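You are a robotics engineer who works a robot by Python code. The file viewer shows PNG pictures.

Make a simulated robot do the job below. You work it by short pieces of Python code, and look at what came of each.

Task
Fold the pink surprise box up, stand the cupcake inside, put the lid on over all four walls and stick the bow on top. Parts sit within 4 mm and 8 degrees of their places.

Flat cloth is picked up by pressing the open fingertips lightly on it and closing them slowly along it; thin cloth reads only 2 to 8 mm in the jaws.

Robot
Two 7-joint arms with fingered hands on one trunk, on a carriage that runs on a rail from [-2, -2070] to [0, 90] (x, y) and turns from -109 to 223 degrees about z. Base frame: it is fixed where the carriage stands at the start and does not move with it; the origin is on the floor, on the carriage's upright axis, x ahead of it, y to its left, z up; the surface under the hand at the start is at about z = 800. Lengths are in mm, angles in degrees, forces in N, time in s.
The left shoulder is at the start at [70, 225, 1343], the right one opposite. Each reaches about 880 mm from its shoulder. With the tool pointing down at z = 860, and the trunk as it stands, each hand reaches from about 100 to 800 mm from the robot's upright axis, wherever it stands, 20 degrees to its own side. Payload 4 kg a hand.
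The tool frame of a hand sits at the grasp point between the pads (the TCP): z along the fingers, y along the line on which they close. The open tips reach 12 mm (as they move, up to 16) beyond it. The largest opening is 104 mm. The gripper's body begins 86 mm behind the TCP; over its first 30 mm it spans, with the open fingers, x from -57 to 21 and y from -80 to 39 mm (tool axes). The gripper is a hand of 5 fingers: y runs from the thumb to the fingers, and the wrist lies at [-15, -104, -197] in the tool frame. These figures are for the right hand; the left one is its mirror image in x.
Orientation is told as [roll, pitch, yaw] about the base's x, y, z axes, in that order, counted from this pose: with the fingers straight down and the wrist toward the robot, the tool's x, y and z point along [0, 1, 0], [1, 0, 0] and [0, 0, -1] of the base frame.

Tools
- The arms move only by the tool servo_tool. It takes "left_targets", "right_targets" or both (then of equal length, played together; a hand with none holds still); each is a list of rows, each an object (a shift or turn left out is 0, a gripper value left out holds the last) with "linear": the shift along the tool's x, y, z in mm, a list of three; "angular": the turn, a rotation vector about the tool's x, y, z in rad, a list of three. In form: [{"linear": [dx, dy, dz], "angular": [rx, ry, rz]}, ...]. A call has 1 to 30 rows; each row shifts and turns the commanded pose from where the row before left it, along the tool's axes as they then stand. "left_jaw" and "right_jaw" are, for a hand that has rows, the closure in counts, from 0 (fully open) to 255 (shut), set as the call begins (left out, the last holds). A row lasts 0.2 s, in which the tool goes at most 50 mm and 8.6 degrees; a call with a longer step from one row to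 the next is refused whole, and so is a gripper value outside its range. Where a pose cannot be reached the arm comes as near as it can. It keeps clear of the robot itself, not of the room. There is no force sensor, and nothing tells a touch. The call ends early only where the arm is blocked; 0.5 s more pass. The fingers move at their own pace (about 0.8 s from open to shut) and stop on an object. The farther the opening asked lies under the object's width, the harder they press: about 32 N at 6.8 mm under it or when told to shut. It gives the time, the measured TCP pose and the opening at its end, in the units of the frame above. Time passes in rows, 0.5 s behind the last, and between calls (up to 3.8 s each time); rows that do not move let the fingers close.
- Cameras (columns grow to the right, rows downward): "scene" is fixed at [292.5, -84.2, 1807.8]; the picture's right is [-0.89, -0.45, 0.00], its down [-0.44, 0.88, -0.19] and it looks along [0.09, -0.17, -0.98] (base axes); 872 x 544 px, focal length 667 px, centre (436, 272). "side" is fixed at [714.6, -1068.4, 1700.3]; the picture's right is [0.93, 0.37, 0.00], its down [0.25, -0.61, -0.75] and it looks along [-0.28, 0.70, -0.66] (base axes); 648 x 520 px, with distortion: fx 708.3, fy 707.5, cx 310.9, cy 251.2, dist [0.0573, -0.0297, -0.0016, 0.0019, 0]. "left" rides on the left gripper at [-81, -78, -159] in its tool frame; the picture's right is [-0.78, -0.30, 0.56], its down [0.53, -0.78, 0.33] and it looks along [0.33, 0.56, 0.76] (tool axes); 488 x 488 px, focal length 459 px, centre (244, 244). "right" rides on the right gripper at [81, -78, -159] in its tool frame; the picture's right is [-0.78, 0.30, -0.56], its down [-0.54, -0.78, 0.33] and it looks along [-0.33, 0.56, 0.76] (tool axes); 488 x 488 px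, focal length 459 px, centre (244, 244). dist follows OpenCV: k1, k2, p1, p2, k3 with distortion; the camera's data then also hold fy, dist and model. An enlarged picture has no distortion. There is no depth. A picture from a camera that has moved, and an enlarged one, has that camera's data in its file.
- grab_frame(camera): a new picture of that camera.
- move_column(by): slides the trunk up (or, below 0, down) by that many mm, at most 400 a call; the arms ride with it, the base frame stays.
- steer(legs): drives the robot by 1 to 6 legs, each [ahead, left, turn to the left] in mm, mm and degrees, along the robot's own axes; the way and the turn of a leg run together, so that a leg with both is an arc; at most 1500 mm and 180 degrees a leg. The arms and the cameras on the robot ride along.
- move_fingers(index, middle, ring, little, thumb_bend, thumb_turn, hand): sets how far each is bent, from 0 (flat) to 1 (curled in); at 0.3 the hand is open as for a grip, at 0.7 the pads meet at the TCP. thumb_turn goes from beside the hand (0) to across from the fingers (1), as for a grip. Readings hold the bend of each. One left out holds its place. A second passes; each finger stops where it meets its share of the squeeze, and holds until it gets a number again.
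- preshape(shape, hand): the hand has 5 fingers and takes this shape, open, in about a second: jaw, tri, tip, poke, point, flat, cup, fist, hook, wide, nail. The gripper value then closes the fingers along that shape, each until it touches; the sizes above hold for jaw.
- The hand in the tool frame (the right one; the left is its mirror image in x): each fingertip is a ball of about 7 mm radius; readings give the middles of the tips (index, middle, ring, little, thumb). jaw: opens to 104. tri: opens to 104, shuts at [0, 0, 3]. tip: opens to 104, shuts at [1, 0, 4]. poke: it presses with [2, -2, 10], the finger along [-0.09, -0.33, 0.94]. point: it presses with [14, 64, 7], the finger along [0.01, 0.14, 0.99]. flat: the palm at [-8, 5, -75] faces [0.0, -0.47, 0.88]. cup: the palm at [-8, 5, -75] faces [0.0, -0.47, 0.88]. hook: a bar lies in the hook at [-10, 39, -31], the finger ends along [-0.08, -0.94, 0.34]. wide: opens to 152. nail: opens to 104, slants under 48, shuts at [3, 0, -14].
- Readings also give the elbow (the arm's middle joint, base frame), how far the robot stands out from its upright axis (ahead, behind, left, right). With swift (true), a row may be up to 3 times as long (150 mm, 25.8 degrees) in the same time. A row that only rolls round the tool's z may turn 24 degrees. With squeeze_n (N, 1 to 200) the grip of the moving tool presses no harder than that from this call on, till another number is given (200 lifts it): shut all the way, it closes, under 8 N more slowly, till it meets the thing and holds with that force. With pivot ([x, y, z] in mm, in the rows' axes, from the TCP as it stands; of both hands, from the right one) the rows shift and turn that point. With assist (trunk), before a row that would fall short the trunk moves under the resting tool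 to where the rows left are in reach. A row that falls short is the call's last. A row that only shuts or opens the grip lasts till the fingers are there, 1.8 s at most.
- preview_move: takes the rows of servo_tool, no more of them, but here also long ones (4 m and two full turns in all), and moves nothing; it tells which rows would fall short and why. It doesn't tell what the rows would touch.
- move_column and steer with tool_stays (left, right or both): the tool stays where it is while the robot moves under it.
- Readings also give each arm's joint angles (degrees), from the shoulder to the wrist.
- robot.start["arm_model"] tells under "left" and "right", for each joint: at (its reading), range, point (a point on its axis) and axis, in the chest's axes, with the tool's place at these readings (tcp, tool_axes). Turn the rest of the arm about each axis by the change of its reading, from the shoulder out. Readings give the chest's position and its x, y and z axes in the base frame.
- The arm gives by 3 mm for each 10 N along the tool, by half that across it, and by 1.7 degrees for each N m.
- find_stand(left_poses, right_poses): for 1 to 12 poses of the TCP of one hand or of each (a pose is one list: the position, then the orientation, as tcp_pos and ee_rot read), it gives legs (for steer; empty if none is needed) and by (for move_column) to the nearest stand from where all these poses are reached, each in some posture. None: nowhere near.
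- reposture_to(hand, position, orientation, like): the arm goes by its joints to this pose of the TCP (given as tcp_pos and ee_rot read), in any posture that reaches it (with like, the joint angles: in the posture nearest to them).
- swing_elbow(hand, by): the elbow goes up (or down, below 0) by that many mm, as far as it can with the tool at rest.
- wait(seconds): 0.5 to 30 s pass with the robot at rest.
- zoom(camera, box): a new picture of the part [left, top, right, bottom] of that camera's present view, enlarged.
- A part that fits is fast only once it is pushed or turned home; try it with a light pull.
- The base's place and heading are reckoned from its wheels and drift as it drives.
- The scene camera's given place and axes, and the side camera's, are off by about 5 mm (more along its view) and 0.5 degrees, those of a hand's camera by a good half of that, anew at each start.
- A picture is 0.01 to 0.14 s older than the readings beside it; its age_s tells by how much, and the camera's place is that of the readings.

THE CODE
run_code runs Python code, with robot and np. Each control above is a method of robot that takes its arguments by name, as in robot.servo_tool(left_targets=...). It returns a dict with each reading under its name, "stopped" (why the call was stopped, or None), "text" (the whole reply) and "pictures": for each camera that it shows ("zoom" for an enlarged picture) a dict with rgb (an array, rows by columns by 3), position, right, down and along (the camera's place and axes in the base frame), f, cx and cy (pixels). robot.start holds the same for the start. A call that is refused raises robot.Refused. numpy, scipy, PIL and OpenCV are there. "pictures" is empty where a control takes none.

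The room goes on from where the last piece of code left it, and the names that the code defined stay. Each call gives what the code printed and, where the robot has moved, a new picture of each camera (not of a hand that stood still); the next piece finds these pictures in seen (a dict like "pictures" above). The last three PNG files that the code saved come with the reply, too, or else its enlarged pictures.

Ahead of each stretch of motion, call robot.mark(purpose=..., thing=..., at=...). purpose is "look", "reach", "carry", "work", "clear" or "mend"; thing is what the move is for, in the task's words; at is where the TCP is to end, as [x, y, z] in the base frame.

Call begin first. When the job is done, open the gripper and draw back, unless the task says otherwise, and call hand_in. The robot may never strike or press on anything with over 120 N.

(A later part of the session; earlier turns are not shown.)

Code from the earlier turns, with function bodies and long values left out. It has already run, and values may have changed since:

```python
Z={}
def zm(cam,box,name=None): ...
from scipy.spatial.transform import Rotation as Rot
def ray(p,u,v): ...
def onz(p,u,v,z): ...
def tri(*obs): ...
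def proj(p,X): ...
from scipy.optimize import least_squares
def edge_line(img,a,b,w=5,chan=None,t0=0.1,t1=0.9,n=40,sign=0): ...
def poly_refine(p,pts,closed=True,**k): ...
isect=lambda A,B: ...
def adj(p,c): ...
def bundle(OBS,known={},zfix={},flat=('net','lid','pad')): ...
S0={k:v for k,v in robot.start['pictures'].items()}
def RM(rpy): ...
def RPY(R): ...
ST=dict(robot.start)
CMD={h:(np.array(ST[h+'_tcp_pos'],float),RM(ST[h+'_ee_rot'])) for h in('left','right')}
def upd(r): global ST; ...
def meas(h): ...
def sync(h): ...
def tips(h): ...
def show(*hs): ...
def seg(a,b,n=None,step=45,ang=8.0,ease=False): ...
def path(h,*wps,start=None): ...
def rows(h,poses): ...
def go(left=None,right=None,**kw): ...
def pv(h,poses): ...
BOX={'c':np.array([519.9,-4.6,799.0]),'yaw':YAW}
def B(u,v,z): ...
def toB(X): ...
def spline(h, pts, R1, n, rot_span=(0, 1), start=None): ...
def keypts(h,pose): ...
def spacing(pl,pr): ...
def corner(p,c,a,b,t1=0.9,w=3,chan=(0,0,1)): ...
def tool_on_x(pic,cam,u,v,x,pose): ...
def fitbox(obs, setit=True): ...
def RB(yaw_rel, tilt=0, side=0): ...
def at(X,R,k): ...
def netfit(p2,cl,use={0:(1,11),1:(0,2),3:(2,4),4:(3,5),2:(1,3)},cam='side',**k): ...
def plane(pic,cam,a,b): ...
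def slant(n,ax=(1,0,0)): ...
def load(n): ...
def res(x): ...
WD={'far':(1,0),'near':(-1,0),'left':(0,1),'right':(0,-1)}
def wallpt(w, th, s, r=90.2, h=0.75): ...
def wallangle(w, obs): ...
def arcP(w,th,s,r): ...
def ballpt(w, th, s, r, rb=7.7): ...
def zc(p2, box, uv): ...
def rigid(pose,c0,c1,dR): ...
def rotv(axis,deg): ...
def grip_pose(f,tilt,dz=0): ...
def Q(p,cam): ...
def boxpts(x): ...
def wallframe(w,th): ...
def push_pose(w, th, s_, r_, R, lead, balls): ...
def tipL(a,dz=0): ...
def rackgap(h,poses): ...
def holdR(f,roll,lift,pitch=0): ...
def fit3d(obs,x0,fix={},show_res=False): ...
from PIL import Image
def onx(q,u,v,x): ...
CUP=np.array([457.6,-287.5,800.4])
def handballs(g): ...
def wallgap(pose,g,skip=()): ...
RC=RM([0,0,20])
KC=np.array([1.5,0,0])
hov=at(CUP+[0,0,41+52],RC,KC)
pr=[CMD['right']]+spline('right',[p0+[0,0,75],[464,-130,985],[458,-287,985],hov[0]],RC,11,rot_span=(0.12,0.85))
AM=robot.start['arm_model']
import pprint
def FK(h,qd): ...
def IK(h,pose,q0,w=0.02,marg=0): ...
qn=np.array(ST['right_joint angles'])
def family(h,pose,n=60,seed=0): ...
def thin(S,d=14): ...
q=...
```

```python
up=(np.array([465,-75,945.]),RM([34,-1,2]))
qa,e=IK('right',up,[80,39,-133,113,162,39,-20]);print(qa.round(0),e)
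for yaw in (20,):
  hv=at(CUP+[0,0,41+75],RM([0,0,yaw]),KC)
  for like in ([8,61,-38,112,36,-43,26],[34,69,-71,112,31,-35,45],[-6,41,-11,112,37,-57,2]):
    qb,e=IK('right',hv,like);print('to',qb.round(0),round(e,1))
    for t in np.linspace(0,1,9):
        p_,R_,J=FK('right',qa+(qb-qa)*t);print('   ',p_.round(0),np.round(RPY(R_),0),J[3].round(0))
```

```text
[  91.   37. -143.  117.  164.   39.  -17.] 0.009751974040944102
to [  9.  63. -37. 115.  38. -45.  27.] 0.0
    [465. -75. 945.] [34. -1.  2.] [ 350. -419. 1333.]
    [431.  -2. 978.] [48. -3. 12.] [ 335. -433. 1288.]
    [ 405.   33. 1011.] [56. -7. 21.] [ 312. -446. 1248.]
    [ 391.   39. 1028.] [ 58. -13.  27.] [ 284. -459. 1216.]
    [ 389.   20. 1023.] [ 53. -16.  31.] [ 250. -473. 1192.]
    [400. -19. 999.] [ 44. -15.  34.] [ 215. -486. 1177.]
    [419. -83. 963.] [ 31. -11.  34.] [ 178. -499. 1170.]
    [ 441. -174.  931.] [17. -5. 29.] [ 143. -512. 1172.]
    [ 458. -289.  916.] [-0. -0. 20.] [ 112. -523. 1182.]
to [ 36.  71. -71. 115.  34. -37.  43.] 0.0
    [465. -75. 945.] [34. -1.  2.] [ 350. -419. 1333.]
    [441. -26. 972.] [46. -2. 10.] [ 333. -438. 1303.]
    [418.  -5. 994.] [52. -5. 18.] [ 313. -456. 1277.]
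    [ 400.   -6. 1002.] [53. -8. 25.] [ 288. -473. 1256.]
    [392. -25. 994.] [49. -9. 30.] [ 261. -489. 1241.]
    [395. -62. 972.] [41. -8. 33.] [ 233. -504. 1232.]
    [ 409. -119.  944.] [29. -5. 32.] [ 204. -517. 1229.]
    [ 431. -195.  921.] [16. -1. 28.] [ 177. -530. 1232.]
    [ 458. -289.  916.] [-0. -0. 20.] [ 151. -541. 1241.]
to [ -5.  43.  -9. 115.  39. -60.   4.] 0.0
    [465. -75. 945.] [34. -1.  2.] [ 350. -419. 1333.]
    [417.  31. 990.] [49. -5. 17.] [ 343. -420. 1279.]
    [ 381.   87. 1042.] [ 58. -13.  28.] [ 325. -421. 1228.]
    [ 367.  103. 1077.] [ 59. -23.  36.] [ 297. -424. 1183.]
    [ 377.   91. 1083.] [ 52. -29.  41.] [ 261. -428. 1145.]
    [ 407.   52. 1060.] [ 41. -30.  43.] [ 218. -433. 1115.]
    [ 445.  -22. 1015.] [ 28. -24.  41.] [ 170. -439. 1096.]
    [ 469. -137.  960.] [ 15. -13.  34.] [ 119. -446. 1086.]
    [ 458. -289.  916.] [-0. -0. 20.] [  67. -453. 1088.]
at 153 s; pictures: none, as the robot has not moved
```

```python
def jpath(qa,qb,n=21):
    P_=[FK('right',qa+(qb-qa)*t) for t in np.linspace(0,1,n)];X=np.array([a[0] for a in P_])
    return X,P_
for upz,upy,uproll in [(925,-66,38),(945,-110,38),(945,-150,45)]:
  up=(np.array([465,upy,upz*1.]),RM([uproll,-1,0]))
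  qa,e=IK('right',up,[80,39,-133,113,162,39,-20]);print('start',qa.round(0),round(e,1))
  for yaw in (0,20,40):
    hv=at(CUP+[0,0,41+75],RM([0,0,yaw]),KC)
    for like in ([75,67,-120,112,17,-29,72],[55,70,-97,112,25,-32,57],[34,69,-71,112,31,-35,45],[8,61,-38,112,36,-43,26]):
        qb,e=IK('right',hv,like);X,_=jpath(qa,qb)
        L_=np.linalg.norm(np.diff(X,axis=0),axis=1).sum()
        print('  yaw',yaw,qb.round(0),'len',round(L_),'straight',round(np.linalg.norm(X[-1]-X[0])),'ymax',X[:,1].max().round(),'zmin',X[:,2].min().round(),'zmax',X[:,2].max().round())
print('present branch')
for yaw in (-60,-40,-20,0):
    print(yaw,[ (lambda s:(s[0].round(0).tolist(),round(s[1],1)))(IK('right',at(P_,RM([0,0,yaw]),KC),qn)) for P_ in (CUP+[0,0,41],CUP+[0,0,150])])
```

```text
start [  80.   41. -133.  113.  161.   37.  -20.] 0.0
  yaw 0 [  73.   67. -115.  119.   16.  -49.   89.] len 415 straight 223 ymax -34.0 zmin 898.0 zmax 969.0
  yaw 0 [ 53.  69. -92. 119.  18. -51.  79.] len 438 straight 223 ymax -19.0 zmin 901.0 zmax 977.0
  yaw 0 [ 31.  67. -66. 119.  20. -54.  68.] len 475 straight 223 ymax 3.0 zmin 905.0 zmax 990.0
  yaw 0 [  4.  55. -31. 119.  21. -60.  48.] len 562 straight 223 ymax 48.0 zmin 914.0 zmax 1021.0
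  yaw 20 [  79.   69. -122.  115.   22.  -30.   68.] len 338 straight 223 ymax -50.0 zmin 911.0 zmax 969.0
  yaw 20 [ 58.  72. -97. 115.  29. -33.  54.] len 359 straight 223 ymax -37.0 zmin 913.0 zmax 976.0
  yaw 20 [ 36.  71. -71. 115.  34. -37.  43.] len 394 straight 223 ymax -18.0 zmin 914.0 zmax 986.0
  yaw 20 [  9.  63. -37. 115.  38. -45.  27.] len 470 straight 223 ymax 19.0 zmin 916.0 zmax 1009.0
  yaw 40 [  99.   62. -147.  109.   28.   -9.   55.] len 273 straight 223 ymax -66.0 zmin 916.0 zmax 963.0
  yaw 40 [  69.   71. -107.  109.   61.  -21.   11.] len 275 straight 223 ymax -59.0 zmin 916.0 zmax 965.0
  yaw 40 [ 42.  72. -75. 109.  64. -29.   1.] len 320 straight 223 ymax -37.0 zmin 916.0 zmax 975.0
  yaw 40 [ 15.  65. -40. 109.  64. -40.  -8.] len 406 straight 223 ymax 0.0 zmin 916.0 zmax 996.0
start [  85.   49. -135.  116.  159.   32.  -21.] 0.0
  yaw 0 [  73.   67. -115.  119.   16.  -49.   89.] len 383 straight 181 ymax -71.0 zmin 901.0 zmax 976.0
  yaw 0 [ 53.  69. -92. 119.  18. -51.  79.] len 403 straight 181 ymax -56.0 zmin 904.0 zmax 982.0
  yaw 0 [ 31.  67. -66. 119.  20. -54.  68.] len 436 straight 181 ymax -35.0 zmin 907.0 zmax 991.0
  yaw 0 [  4.  55. -31. 119.  21. -60.  48.] len 519 straight 181 ymax 11.0 zmin 915.0 zmax 1016.0
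  yaw 20 [  79.   69. -122.  115.   22.  -30.   68.] len 303 straight 181 ymax -88.0 zmin 912.0 zmax 976.0
  yaw 20 [ 58.  72. -97. 115.  29. -33.  54.] len 322 straight 181 ymax -75.0 zmin 914.0 zmax 981.0
  yaw 20 [ 36.  71. -71. 115.  34. -37.  43.] len 355 straight 181 ymax -55.0 zmin 915.0 zmax 989.0
  yaw 20 [  9.  63. -37. 115.  38. -45.  27.] len 428 straight 181 ymax -18.0 zmin 916.0 zmax 1007.0
  yaw 40 [  99.   62. -147.  109.   28.   -9.   55.] len 231 straight 181 ymax -107.0 zmin 916.0 zmax 971.0
  yaw 40 [  69.   71. -107.  109.   61.  -21.   11.] len 235 straight 181 ymax -98.0 zmin 916.0 zmax 972.0
  yaw 40 [ 42.  72. -75. 109.  64. -29.   1.] len 280 straight 181 ymax -76.0 zmin 916.0 zmax 980.0
  yaw 40 [ 15.  65. -40. 109.  64. -40.  -8.] len 363 straight 181 ymax -38.0 zmin 916.0 zmax 998.0
start [  73.   61. -122.  112.  141.   19.  -11.] 0.0
  yaw 0 [  73.   67. -115.  119.   16.  -49.   89.] len 305 straight 142 ymax -125.0 zmin 897.0 zmax 955.0
  yaw 0 [ 53.  69. -92. 119.  18. -51.  79.] len 308 straight 142 ymax -118.0 zmin 900.0 zmax 958.0
  yaw 0 [ 31.  67. -66. 119.  20. -54.  68.] len 323 straight 142 ymax -103.0 zmin 903.0 zmax 961.0
  yaw 0 [  4.  55. -31. 119.  21. -60.  48.] len 382 straight 142 ymax -62.0 zmin 913.0 zmax 975.0
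  yaw 20 [  79.   69. -122.  115.   22.  -30.   68.] len 230 straight 142 ymax -139.0 zmin 910.0 zmax 956.0
  yaw 20 [ 58.  72. -97. 115.  29. -33.  54.] len 234 straight 142 ymax -133.0 zmin 912.0 zmax 958.0
  yaw 20 [ 36.  71. -71. 115.  34. -37.  43.] len 250 straight 142 ymax -121.0 zmin 913.0 zmax 961.0
  yaw 20 [  9.  63. -37. 115.  38. -45.  27.] len 300 straight 142 ymax -91.0 zmin 916.0 zmax 971.0
  yaw 40 [  99.   62. -147.  109.   28.   -9.   55.] len 173 straight 142 ymax -148.0 zmin 916.0 zmax 952.0
  yaw 40 [  69.   71. -107.  109.   61.  -21.   11.] len 165 straight 142 ymax -148.0 zmin 916.0 zmax 954.0
  yaw 40 [ 42.  72. -75. 109.  64. -29.   1.] len 186 straight 142 ymax -138.0 zmin 916.0 zmax 957.0
  yaw 40 [ 15.  65. -40. 109.  64. -40.  -8.] len 242 straight 142 ymax -110.0 zmin 916.0 zmax 967.0
present branch
-60 [([3.0, 22.0, -24.0, 103.0, 164.0, 93.0, -96.0], np.float64(0.0)), ([7.0, 20.0, -18.0, 118.0, 164.0, 109.0, -108.0], np.float64(0.0))]
-40 [([-5.0, 16.0, -12.0, 107.0, 164.0, 77.0, -122.0], np.float64(0.1)), ([-1.0, 11.0, -5.0, 122.0, 164.0, 94.0, -137.0], np.float64(0.1))]
-20 [([78.0, 51.0, -147.0, 108.0, 164.0, 55.0, -32.0], np.float64(57.0)), ([89.0, 65.0, -147.0, 125.0, 164.0, 60.0, -44.0], np.float64(77.6))]
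0 [([82.0, 52.0, -147.0, 107.0, 164.0, 43.0, -47.0], np.float64(25.8)), ([93.0, 67.0, -147.0, 122.0, 164.0, 45.0, -59.0], np.float64(55.3))]
at 153 s; pictures: none, as the robot has not moved
```

```python
p0=CMD['right'][0]
mid=(np.array([465,-155,950.]),RM([45,-1,2]))
pr=[CMD['right']]+spline('right',[p0+[0,-3,60],[465,-100,950],mid[0]],mid[1],6,rot_span=(0.25,1))
for q in pr: print(q[0].round(0),np.round(RPY(q[1]),0),wallgap(q,70))
r=robot.preview_move(right_targets=rows('right',pr));print(r['text'][:300])
if 'fall short' not in r['text'].split('\n')[0] or 'no row' in r['text']:
    robot.mark(purpose='clear',thing='pink surprise box',at=[float(x) for x in mid[0]])
    go(right=pr,right_jaw=80)
    qa=np.array(ST['right_joint angles']);print(qa)
    RC=RM([0,0,42]);hv=at(CUP+[0,0,41+80],RC,KC)
    qb,e=IK('right',hv,[42,72,-75,109,64,-29,1]);X,P_=jpath(qa,qb,9);print(qb.round(0))
    for a in P_:print(a[0].round(0),np.round(RPY(a[1]),0))
    print(ST['right_fingertips'])
```

```text
[465. -51. 880.] [38. -1. -1.] {'near': 5.5, 'far': 52.5, 'left': 64.8, 'right': 0.9}
[465. -53. 893.] [38. -1. -1.] {'near': 17.5, 'far': 52.6, 'left': 66.3, 'right': 11.6}
[465. -62. 919.] [38. -1. -1.] {'near': 38.6, 'far': 57.8, 'left': 79.4, 'right': 21.9}
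[465. -88. 940.] [41. -1. -0.] {'near': 52.7, 'far': 70.1, 'left': 110.3, 'right': 39.5}
[ 465. -121.  948.] [43. -1.  1.] {'near': 69.7, 'far': 85.9, 'left': 143.2, 'right': 60.5}
[ 465. -144.  950.] [44. -1.  2.] {'near': 84.0, 'far': 99.1, 'left': 164.4, 'right': 76.7}
[ 465. -155.  950.] [45. -1.  2.] {'near': 91.9, 'far': 106.5, 'left': 175.0, 'right': 85.3}
every row is in reach
right fingertips at the last pose, as now bent (base frame): [[471.0, -152.0, 949.0], [464.0, -202.0, 985.0], [463.0, -219.0, 979.0], [462.0, -231.0, 974.0], [461.0, -154.0, 948.0]]
right t 155.6 pos [ 465.7 -154.4  949.2] rot [44.9, -1.1, 2.0] err [ 0.7  0.6 -0.8] gap 71.5 stop None
[  73.5   62.2 -121.7  111.5  137.6   14.8   -8.9]
[ 43.  72. -75. 109.  68. -29.  -3.]
[ 466. -157.  949.] [45. -1.  2.]
[ 458. -149.  955.] [44. -5.  9.]
[ 452. -149.  957.] [41. -7. 16.]
[ 446. -155.  955.] [36. -9. 22.]
[ 443. -168.  950.] [ 30. -10.  28.]
[ 443. -188.  942.] [23. -9. 33.]
[ 445. -215.  933.] [16. -7. 37.]
[ 451. -249.  926.] [ 8. -4. 40.]
[ 459. -289.  921.] [-0.  0. 42.]
[[0.7, 42.9, 3.1], [-9.0, -3.4, -48.6], [-25.4, -7.0, -55.0], [-36.2, -7.9, -62.7], [0.1, -44.3, 3.0]]
at 156 s; pictures: scene, right, side
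```

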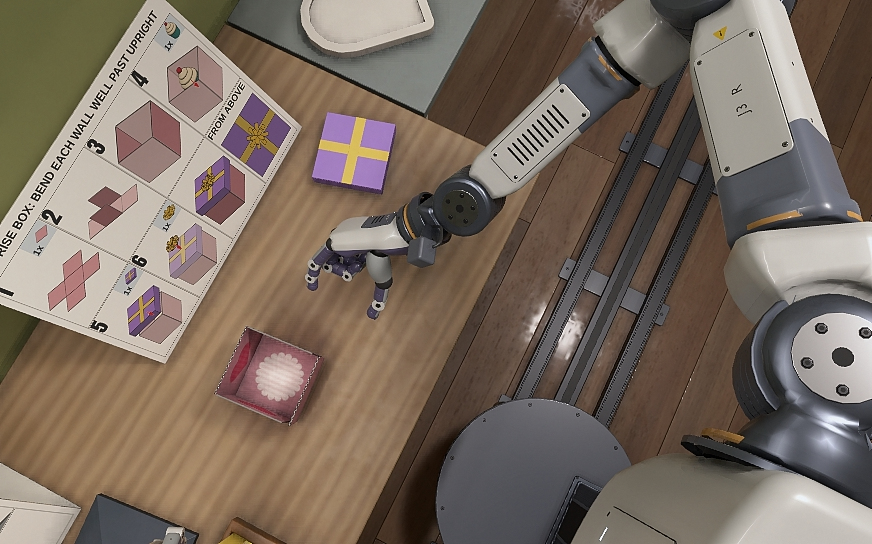

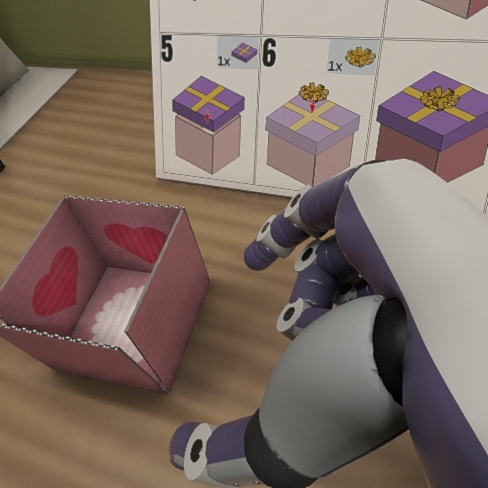

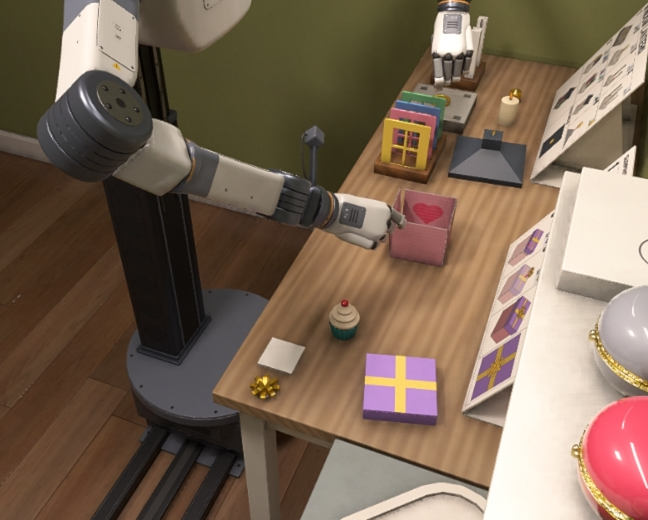

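```python
print(ST['right_bend'])
p=zm('scene',[295,215,415,335],'f1'); Image.fromarray(p['rgb']).save('f1.png');print(p['rgb'].shape)
p=zm('right',[160,150,488,478],'f2'); Image.fromarray(p['rgb']).resize((976,976)).save('f2.png')
p=zm('side',[325,175,425,255],'f3'); Image.fromarray(p['rgb']).resize((1296,1040)).save('f3.png')
```

```text
[0.42, 0.93, 0.95, 0.96, 0.42, 1.0]
(544, 872, 3)
at 156 s; pictures: f1.png, f2.png, f3.png
```

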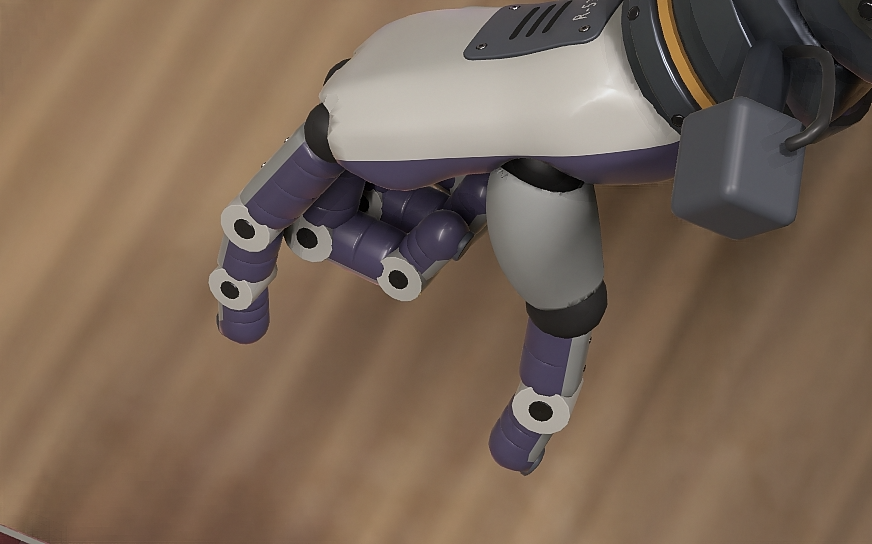

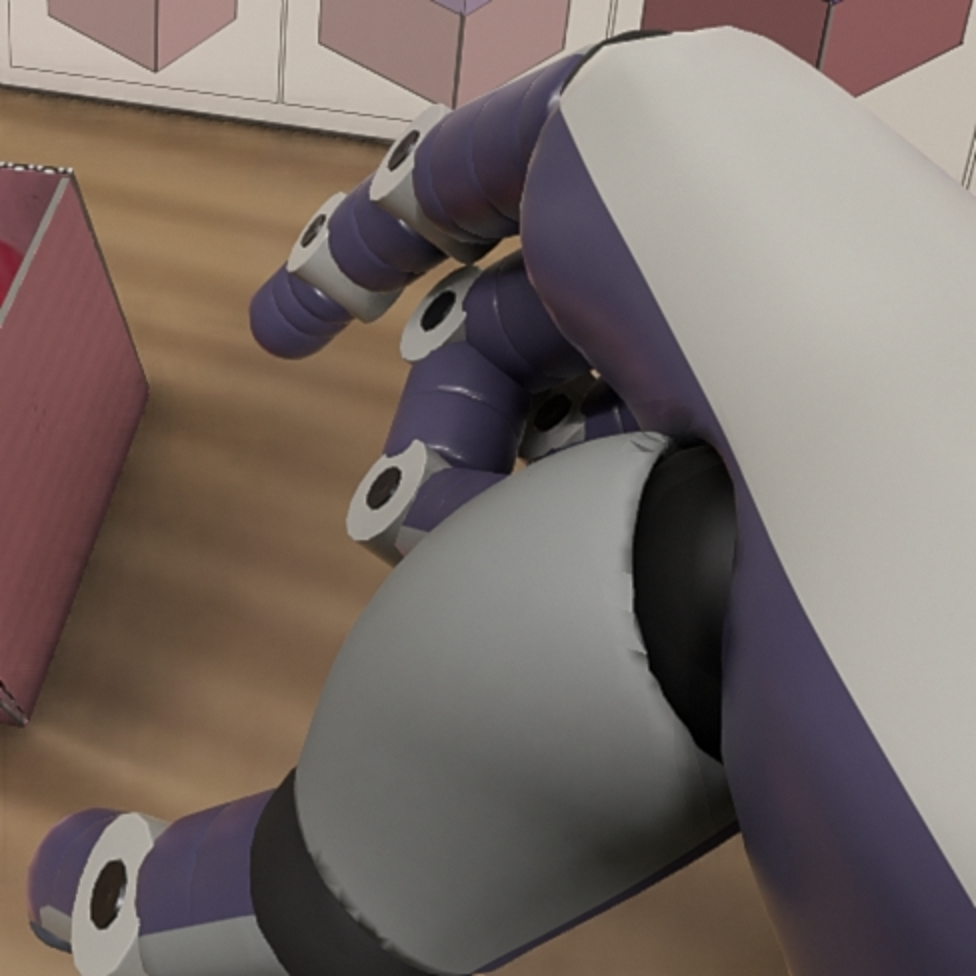

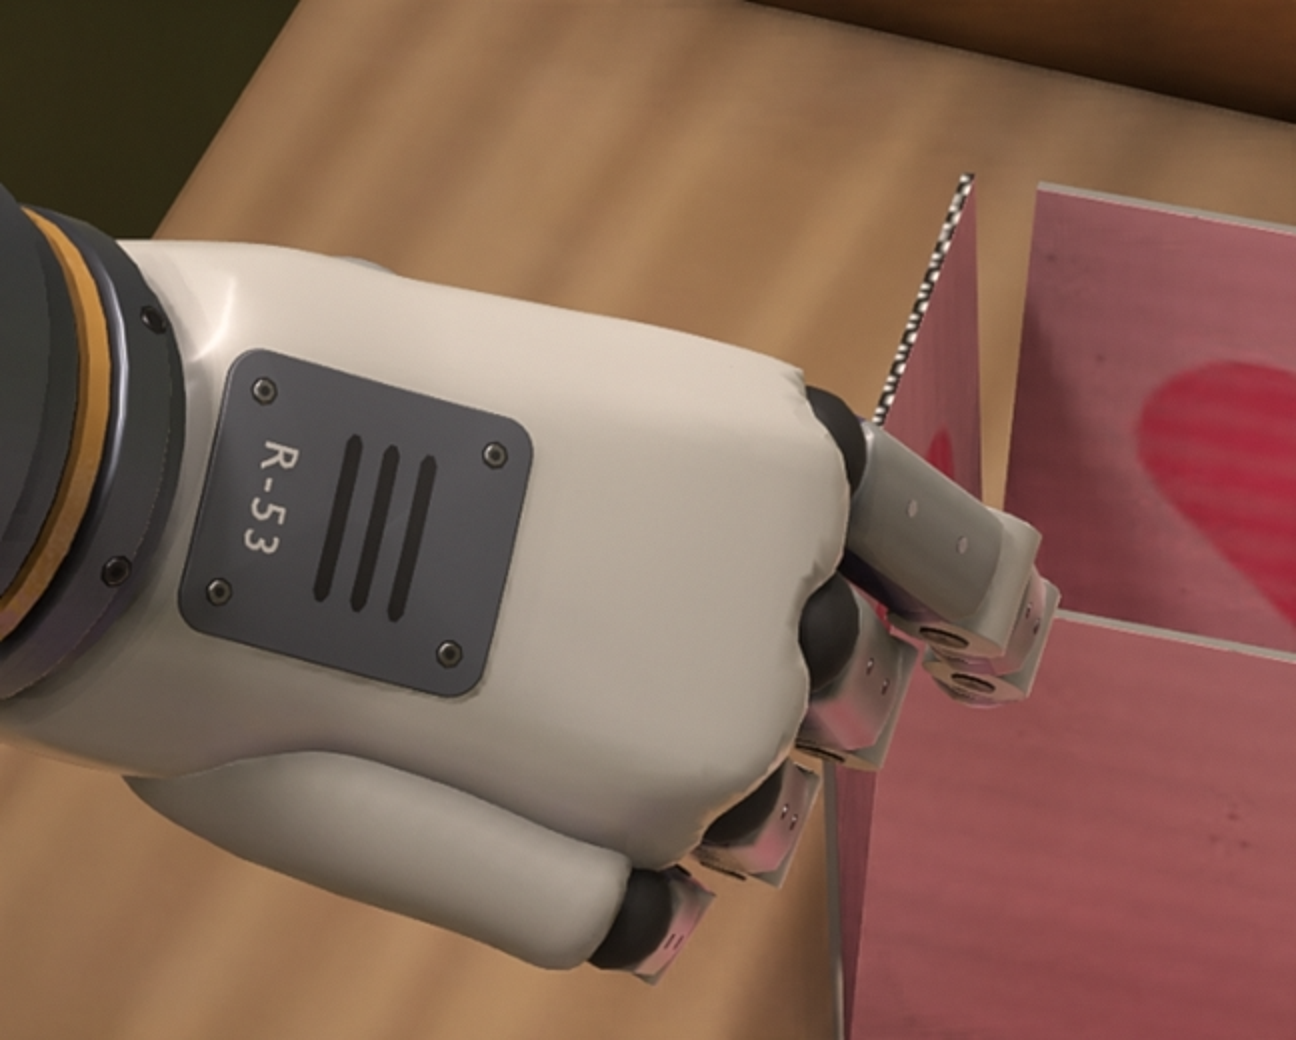

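```python
p,R=meas('right')
qf1=Q(Z['f1'],'scene');qf2=Q(Z['f2'],'right')
for nm_,a,b in [('iPIP',(245,229),(404,150)),('iDIP',(229,290),(313,232)),('mPIP',(307,237),(438,312)),('mDIP',(398,279),(384,487)),('tIP',(540,411),(108,893))]:
    X,e=tri((qf1,*a),(qf2,b[0]/2,b[1]/2)); print(nm_,(R.T@(X-p)).round(1),e)
p=zm('scene',[190,318,360,432],'b1'); Image.fromarray(p['rgb']).resize((1744,1088)).save('b1.png')
p=zm('right',[0,180,230,410],'b2'); Image.fromarray(p['rgb']).resize((976,976)).save('b2.png')
p=zm('left',[195,40,385,230],'b3'); Image.fromarray(p['rgb']).resize((976,976)).save('b3.png')
```

```text
iPIP [ 10.5  44.3 -37.5] [0.1, 0.1]
iDIP [  6.3  45.5 -11.4] [0.1, 0.1]
mPIP [ -6.4  31.2 -30.4] [0.2, 0.2]
mDIP [ -4.4   2.1 -31.9] [0.1, 0.1]
tIP [  6.9 -50.5 -19. ] [0.2, 0.2]
at 156 s; pictures: b1.png, b2.png, b3.png
```

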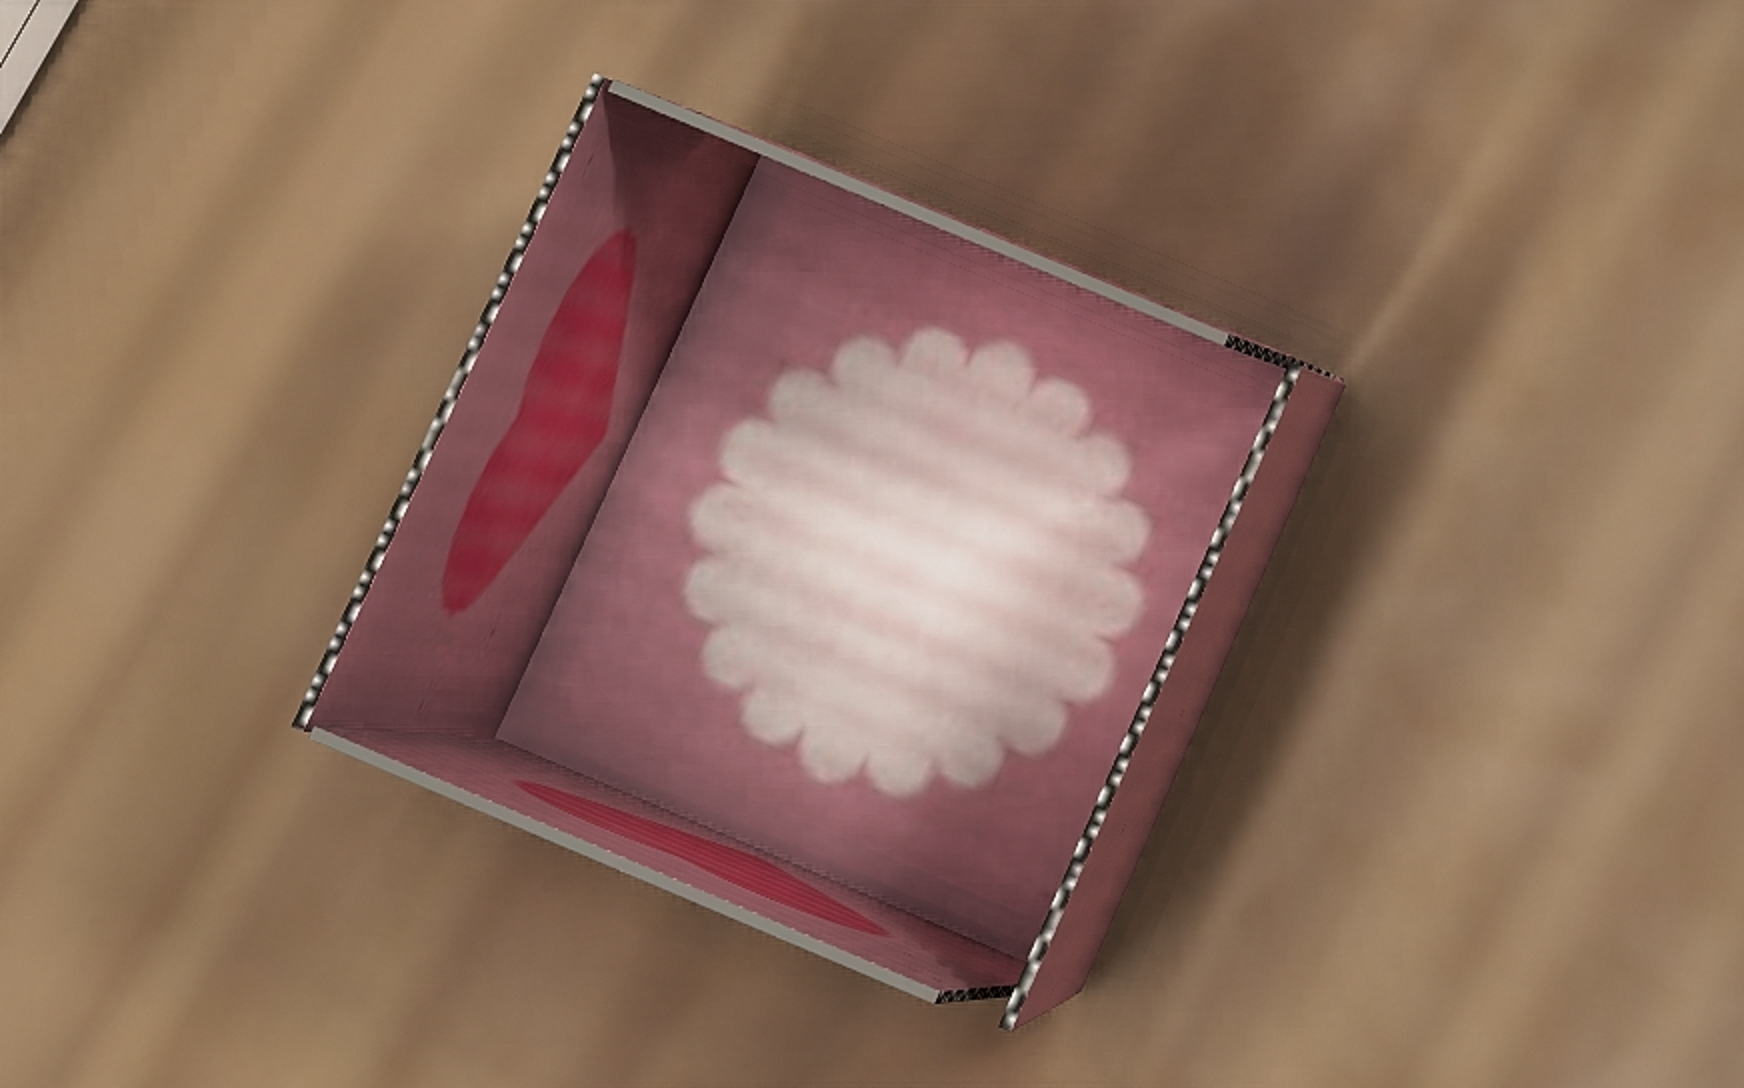

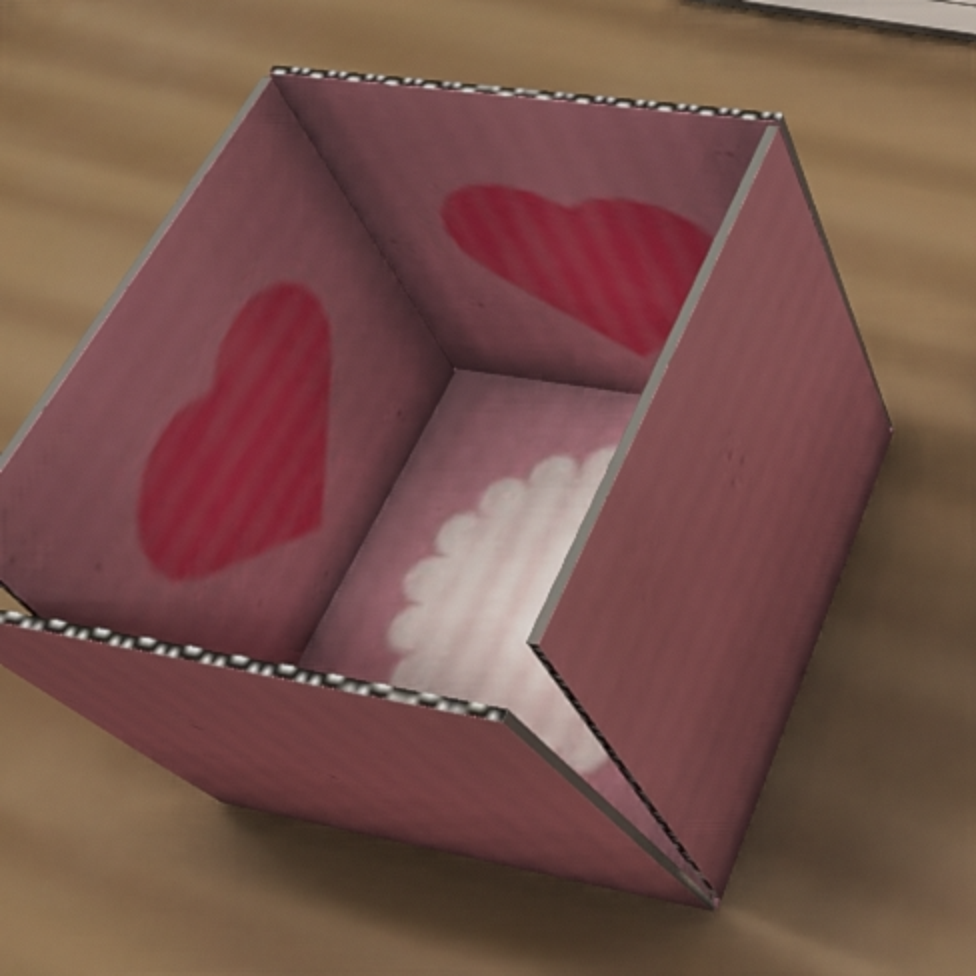

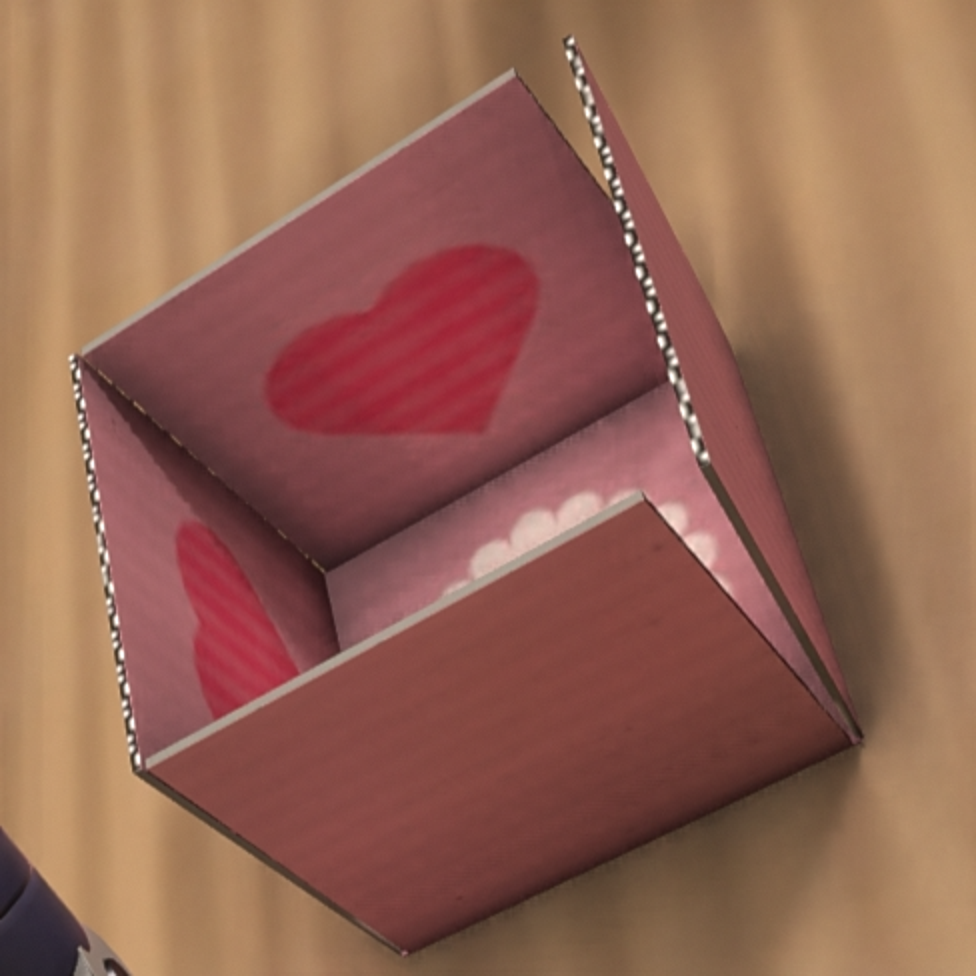

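```python
print(WD)
qb1=Q(Z['b1'],'scene');qb2=Q(Z['b2'],'right');qb3=Q(Z['b3'],'left')
H=lambda u,v:(u/2,v/2)
P3={}
P3['far_R']=tri((qb1,*H(598,77)),(qb2,*H(781,117)),(qb3,*H(74,357)))
P3['far_L']=tri((qb1,*H(299,725)),(qb2,*H(271,71)),(qb3,*H(137,769)))
P3['right_far']=tri((qb1,*H(611,86)),(qb2,*H(772,127)),(qb3,*H(82,353)))
P3['right_near']=tri((qb1,*H(1227,340)),(qb2,*H(535,642)),(qb3,*H(514,72)))
P3['left_far']=tri((qb1,*H(313,734)),(qb2,*H(265,80)),(qb3,*H(146,766)))
P3['left_near']=tri((qb1,*H(936,997)),(qb3,*H(642,494)))
P3['near_R']=tri((qb1,*H(1294,367)),(qb2,*H(505,715)),(qb3,*H(569,37)))
P3['near_L']=tri((qb1,*H(1007,1028)),(qb3,*H(705,462)))
P3['botNR']=tri((qb1,*H(1345,383)),(qb2,*H(718,908)))
P3['botNL']=tri((qb1,*H(1082,990)),(qb2,*H(222,801)),(qb3,*H(862,740)))
P3['inFL']=tri((qb1,*H(496,738)),(qb2,*H(454,368)))
P3['inFR']=tri((qb1,*H(768,140)),(qb3,*H(326,571)))
P3['botFR']=(onz(qb2,*H(892,430),801),[0]);P3['botFL']=(onz(qb3,*H(404,955),801),[0])
P3['doily']=(onz(qb1,*H(917,562),801.9),[0])
for k,(X,e) in P3.items(): print(k,X.round(1),toB(X).round(1),e)
```

```text
{'far': (1, 0), 'near': (-1, 0), 'left': (0, 1), 'right': (0, -1)}
far_R [575.6 -66.1 890.3] [ 57.2 -47.2  89.9] [0.6, 0.3, 0.5]
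far_L [567.5  33.1 890.7] [54.3 52.3 90.3] [0.6, 0.3, 0.4]
right_far [573.3 -65.7 890.4] [ 54.9 -46.6  90. ] [0.5, 0.3, 0.3]
right_near [476.5 -73.3 890.5] [-42.1 -49.2  90.1] [0.4, 0.3, 0.2]
left_far [565.4  33.2 890.5] [52.2 52.6 90.1] [0.5, 0.4, 0.3]
left_near [468.6  25.9 891.7] [-44.9  50.3  91.3] [0.1, 0.1]
near_R [465.8 -74.3 890.2] [-52.8 -49.6  89.8] [0.5, 0.4, 0.3]
near_L [457.8  25.2 891.4] [-55.7  50.2  91. ] [0.0, 0.0]
botNR [475.1 -74.  798.5] [-43.6 -49.8  -1.9] [0.1, 0.1]
botNL [466.7  25.8 800.7] [-46.7  50.3   0.3] [0.3, 0.2, 0.4]
inFL [566.4  33.2 801.2] [53.2 52.5  0.8] [0.1, 0.1]
inFR [573.9 -67.  801.4] [ 55.5 -48.    1. ] [0.5, 0.5]
botFR [574.  -67.3 801. ] [ 55.5 -48.2   0.6] [0]
botFL [566.6  33.3 801. ] [53.4 52.6  0.6] [0]
doily [520.9 -19.8 801.9] [5.1 2.  1.5] [0]
at 156 s; pictures: none, as the robot has not moved
```

```python
BOX['c']=np.array([520.7,-20.3,800.4]);BOX['yaw']=4.65
for k,(X,e) in P3.items(): print(k,toB(X).round(1))
KC=np.array([4.0,-0.6,0])
RC=RM([0,0,38]);hv=at(CUP+[0,0,36+78],RC,KC+[3,0,0])
qa=np.array(ST['right_joint angles'])
qb,e=IK('right',hv,[42,72,-75,109,64,-29,1]);X,P_=jpath(qa,qb,9);print(qb.round(0),X[:,2].min())
robot.mark(purpose='reach',thing='cupcake',at=[float(x) for x in hv[0]])
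r=upd(robot.reposture_to(hand='right',position=[float(x) for x in hv[0]],orientation=[0,0,38],like=[float(x) for x in qb]))
CMD['right']=hv;show('right');print(ST['right_joint angles'],ST['right_elbow'],ST['right_fingertips'],ST['chest position'])
show('left')
```

```text
far_R [ 51.  -50.1  89.9]
far_L [51.  49.4 90.3]
right_far [ 48.7 -49.5  90. ]
right_near [-48.4 -49.2  90.1]
left_far [48.9 49.7 90.1]
left_near [-48.2  50.2  91.3]
near_R [-59.1 -49.4  89.8]
near_L [-59.   50.4  91. ]
botNR [-49.8 -49.9  -1.9]
botNL [-50.   50.3   0.3]
inFL [49.9 49.6  0.8]
inFR [ 49.3 -50.9   1. ]
botFR [ 49.3 -51.1   0.6]
botFL [50.1 49.7  0.6]
doily [0.3 0.5 1.5]
[ 41.  71. -75. 108.  62. -29.   4.] 914.4001167478428
right t 158.0 pos [ 463.9 -291.6  913.2] rot [-0.2, 0.2, 37.9] err [ 1.5  1.  -1.2] gap 71.5 stop None
[42.7, 71.5, -76.1, 108.5, 61.3, -28.9, 5.5] [162.3, -542.1, 1251.8] [[0.7, 42.9, 3.1], [-9.0, -3.4, -48.6], [-25.4, -7.0, -55.0], [-36.2, -7.9, -62.7], [0.1, -44.3, 3.0]] [0.2, -0.3, 1341.7]
left t 158.0 pos [ 471.3  206.8 1016.8] rot [-0.1, 0.2, -74.9] err [1.3 1.8 1.8] gap 27.9 stop None
at 158 s; pictures: scene, right, side
```

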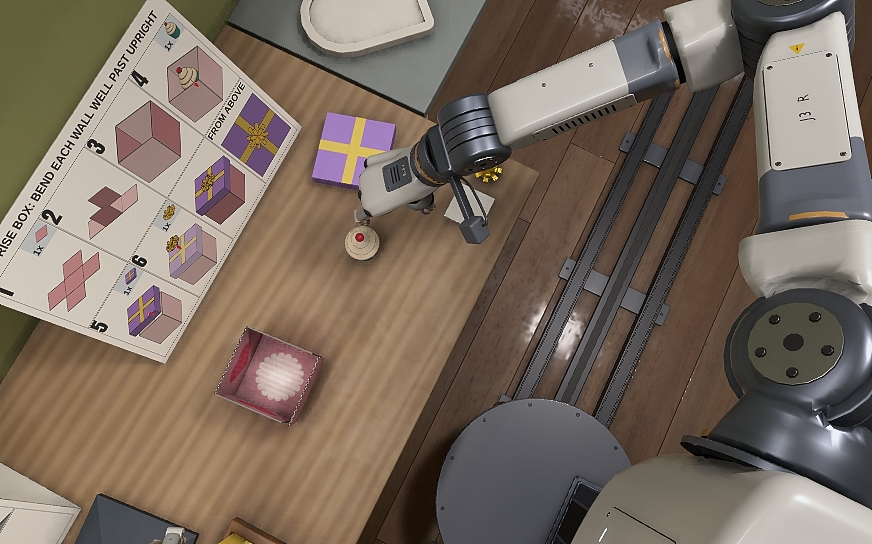

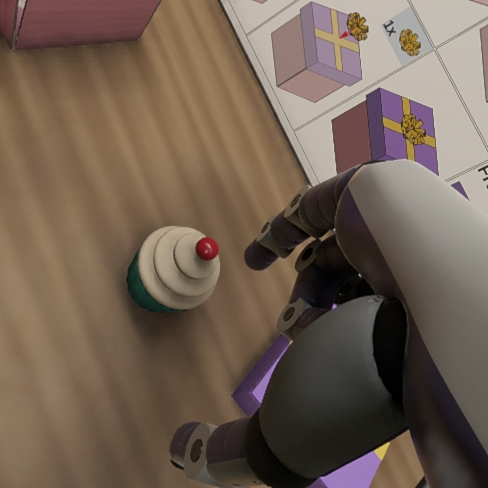

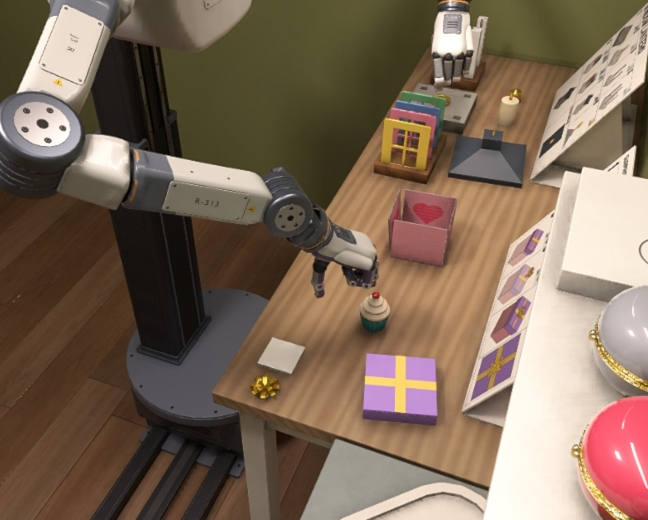

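```python
print(r['text'][:1500])
p=zm('side',[350,280,400,340],'cup_s2'); Image.fromarray(p['rgb']).save('cs.png')
p=zm('scene',[330,215,400,270],'cup_c2'); Image.fromarray(p['rgb']).save('cc.png')
p=zm('right',[110,205,240,335],'cup_r2'); Image.fromarray(p['rgb']).resize((976,976)).save('cr.png')
```

```text
time_s: 158.0
left_tcp_pos: [471.3, 206.8, 1016.8]
left_ee_rot: [-0.1, 0.2, -74.9]
left_finger_gap: 27.9
left_shape: nail
left_bend: [0.71, 0.93, 0.95, 0.96, 0.5, 1.0]
left_fingertips: [[-2.2, 21.7, -13.9], [8.4, -3.2, -47.1], [24.2, -7.2, -55.4], [37.0, -8.1, -62.1], [-1.5, -21.8, -15.4]]
left_joint angles: [115.0, 50.4, -147.8, 108.7, -39.4, 22.0, 114.8]
left_elbow: [281.9, 482.3, 1420.8]
right_tcp_pos: [463.9, -291.6, 913.2]
right_ee_rot: [-0.2, 0.2, 37.9]
right_finger_gap: 71.5
right_shape: tip
right_bend: [0.42, 0.93, 0.95, 0.96, 0.42, 1.0]
right_fingertips: [[0.7, 42.9, 3.1], [-9.0, -3.4, -48.6], [-25.4, -7.0, -55.0], [-36.2, -7.9, -62.7], [0.1, -44.3, 3.0]]
right_joint angles: [42.7, 71.5, -76.1, 108.5, 61.3, -28.9, 5.5]
right_elbow: [162.3, -542.1, 1251.8]
trunk travel left (down, up): [-838.0, 102.0]
robot x, y, heading: [-1.2, -2.5, -0.1]
stands out: [538.0, 228.0, 562.0, 2290.0]
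chest position: [0.2, -0.3, 1341.7]
chest axes: [[1.0, 0.0, 0.0], [0.0, 1.0, -0.0001], [0.0, 0.0001, 1.0]]
at 158 s; pictures: cs.png, cc.png, cr.png
```

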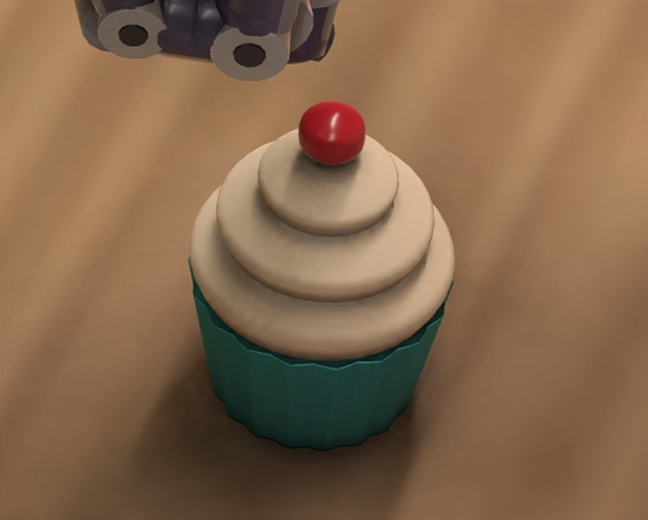

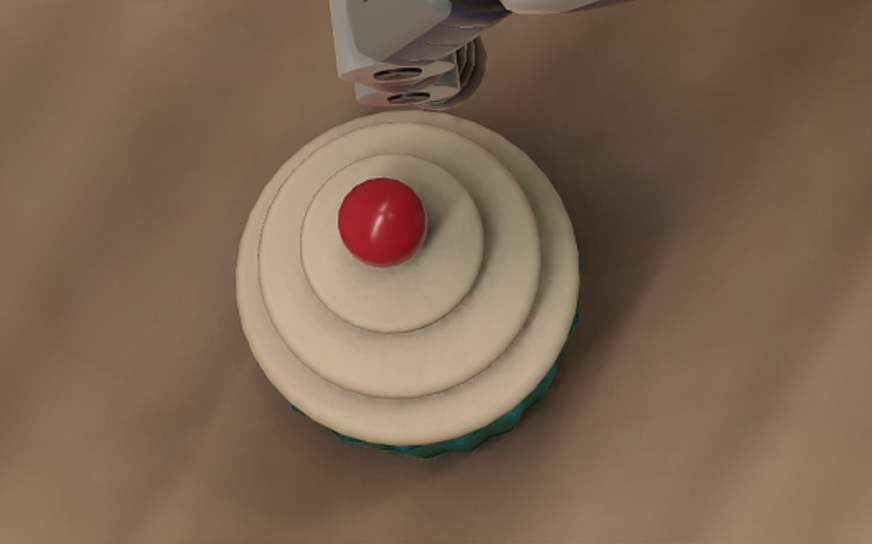

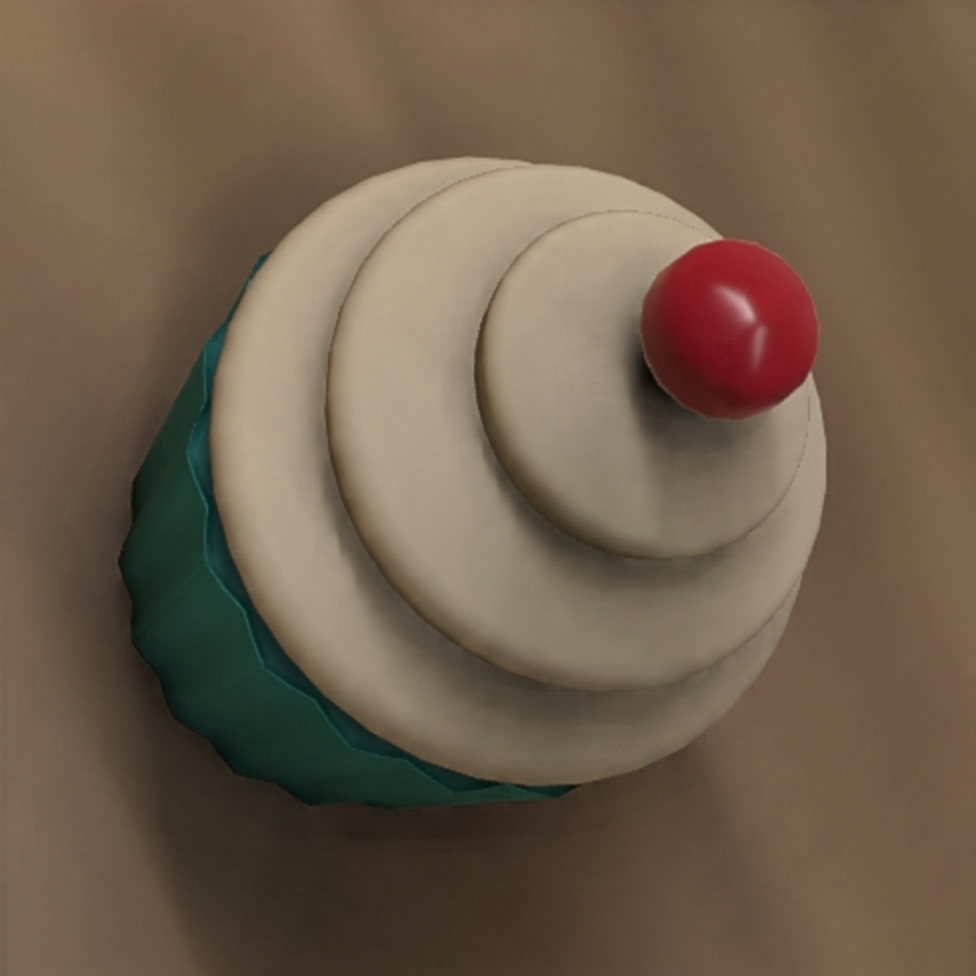

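```python
qs=Q(Z['cup_s2'],'side');qc=Q(Z['cup_c2'],'scene');qr=Q(Z['cup_r2'],'right')
print(tri((qs,332,133),(qc,382,222)),tri((qs,332,133),(qc,382,222),(qr,730/2,329/2)),tri((qs,332,133),(qr,730/2,329/2)), onz(qr,365,164.5,869))
a=S0['side']['rgb'] if 'side' in S0 else S0['pictures']['side']['rgb']
b=seen['side']['rgb']
Image.fromarray(np.hstack([a[280:440,220:460],b[280:440,220:460]])).resize((1920,640)).save('cmp.png')
```

```text
(array([ 499.7, -250.5,  868.9]), [0.0, 0.0]) (array([ 499.8, -251.3,  869.5]), [0.1, 0.9, 1.0]) (array([ 499.8, -252.1,  870.3]), [0.2, 0.2]) [ 500.6 -252.2  869. ]
at 158 s; pictures: cmp.png
```

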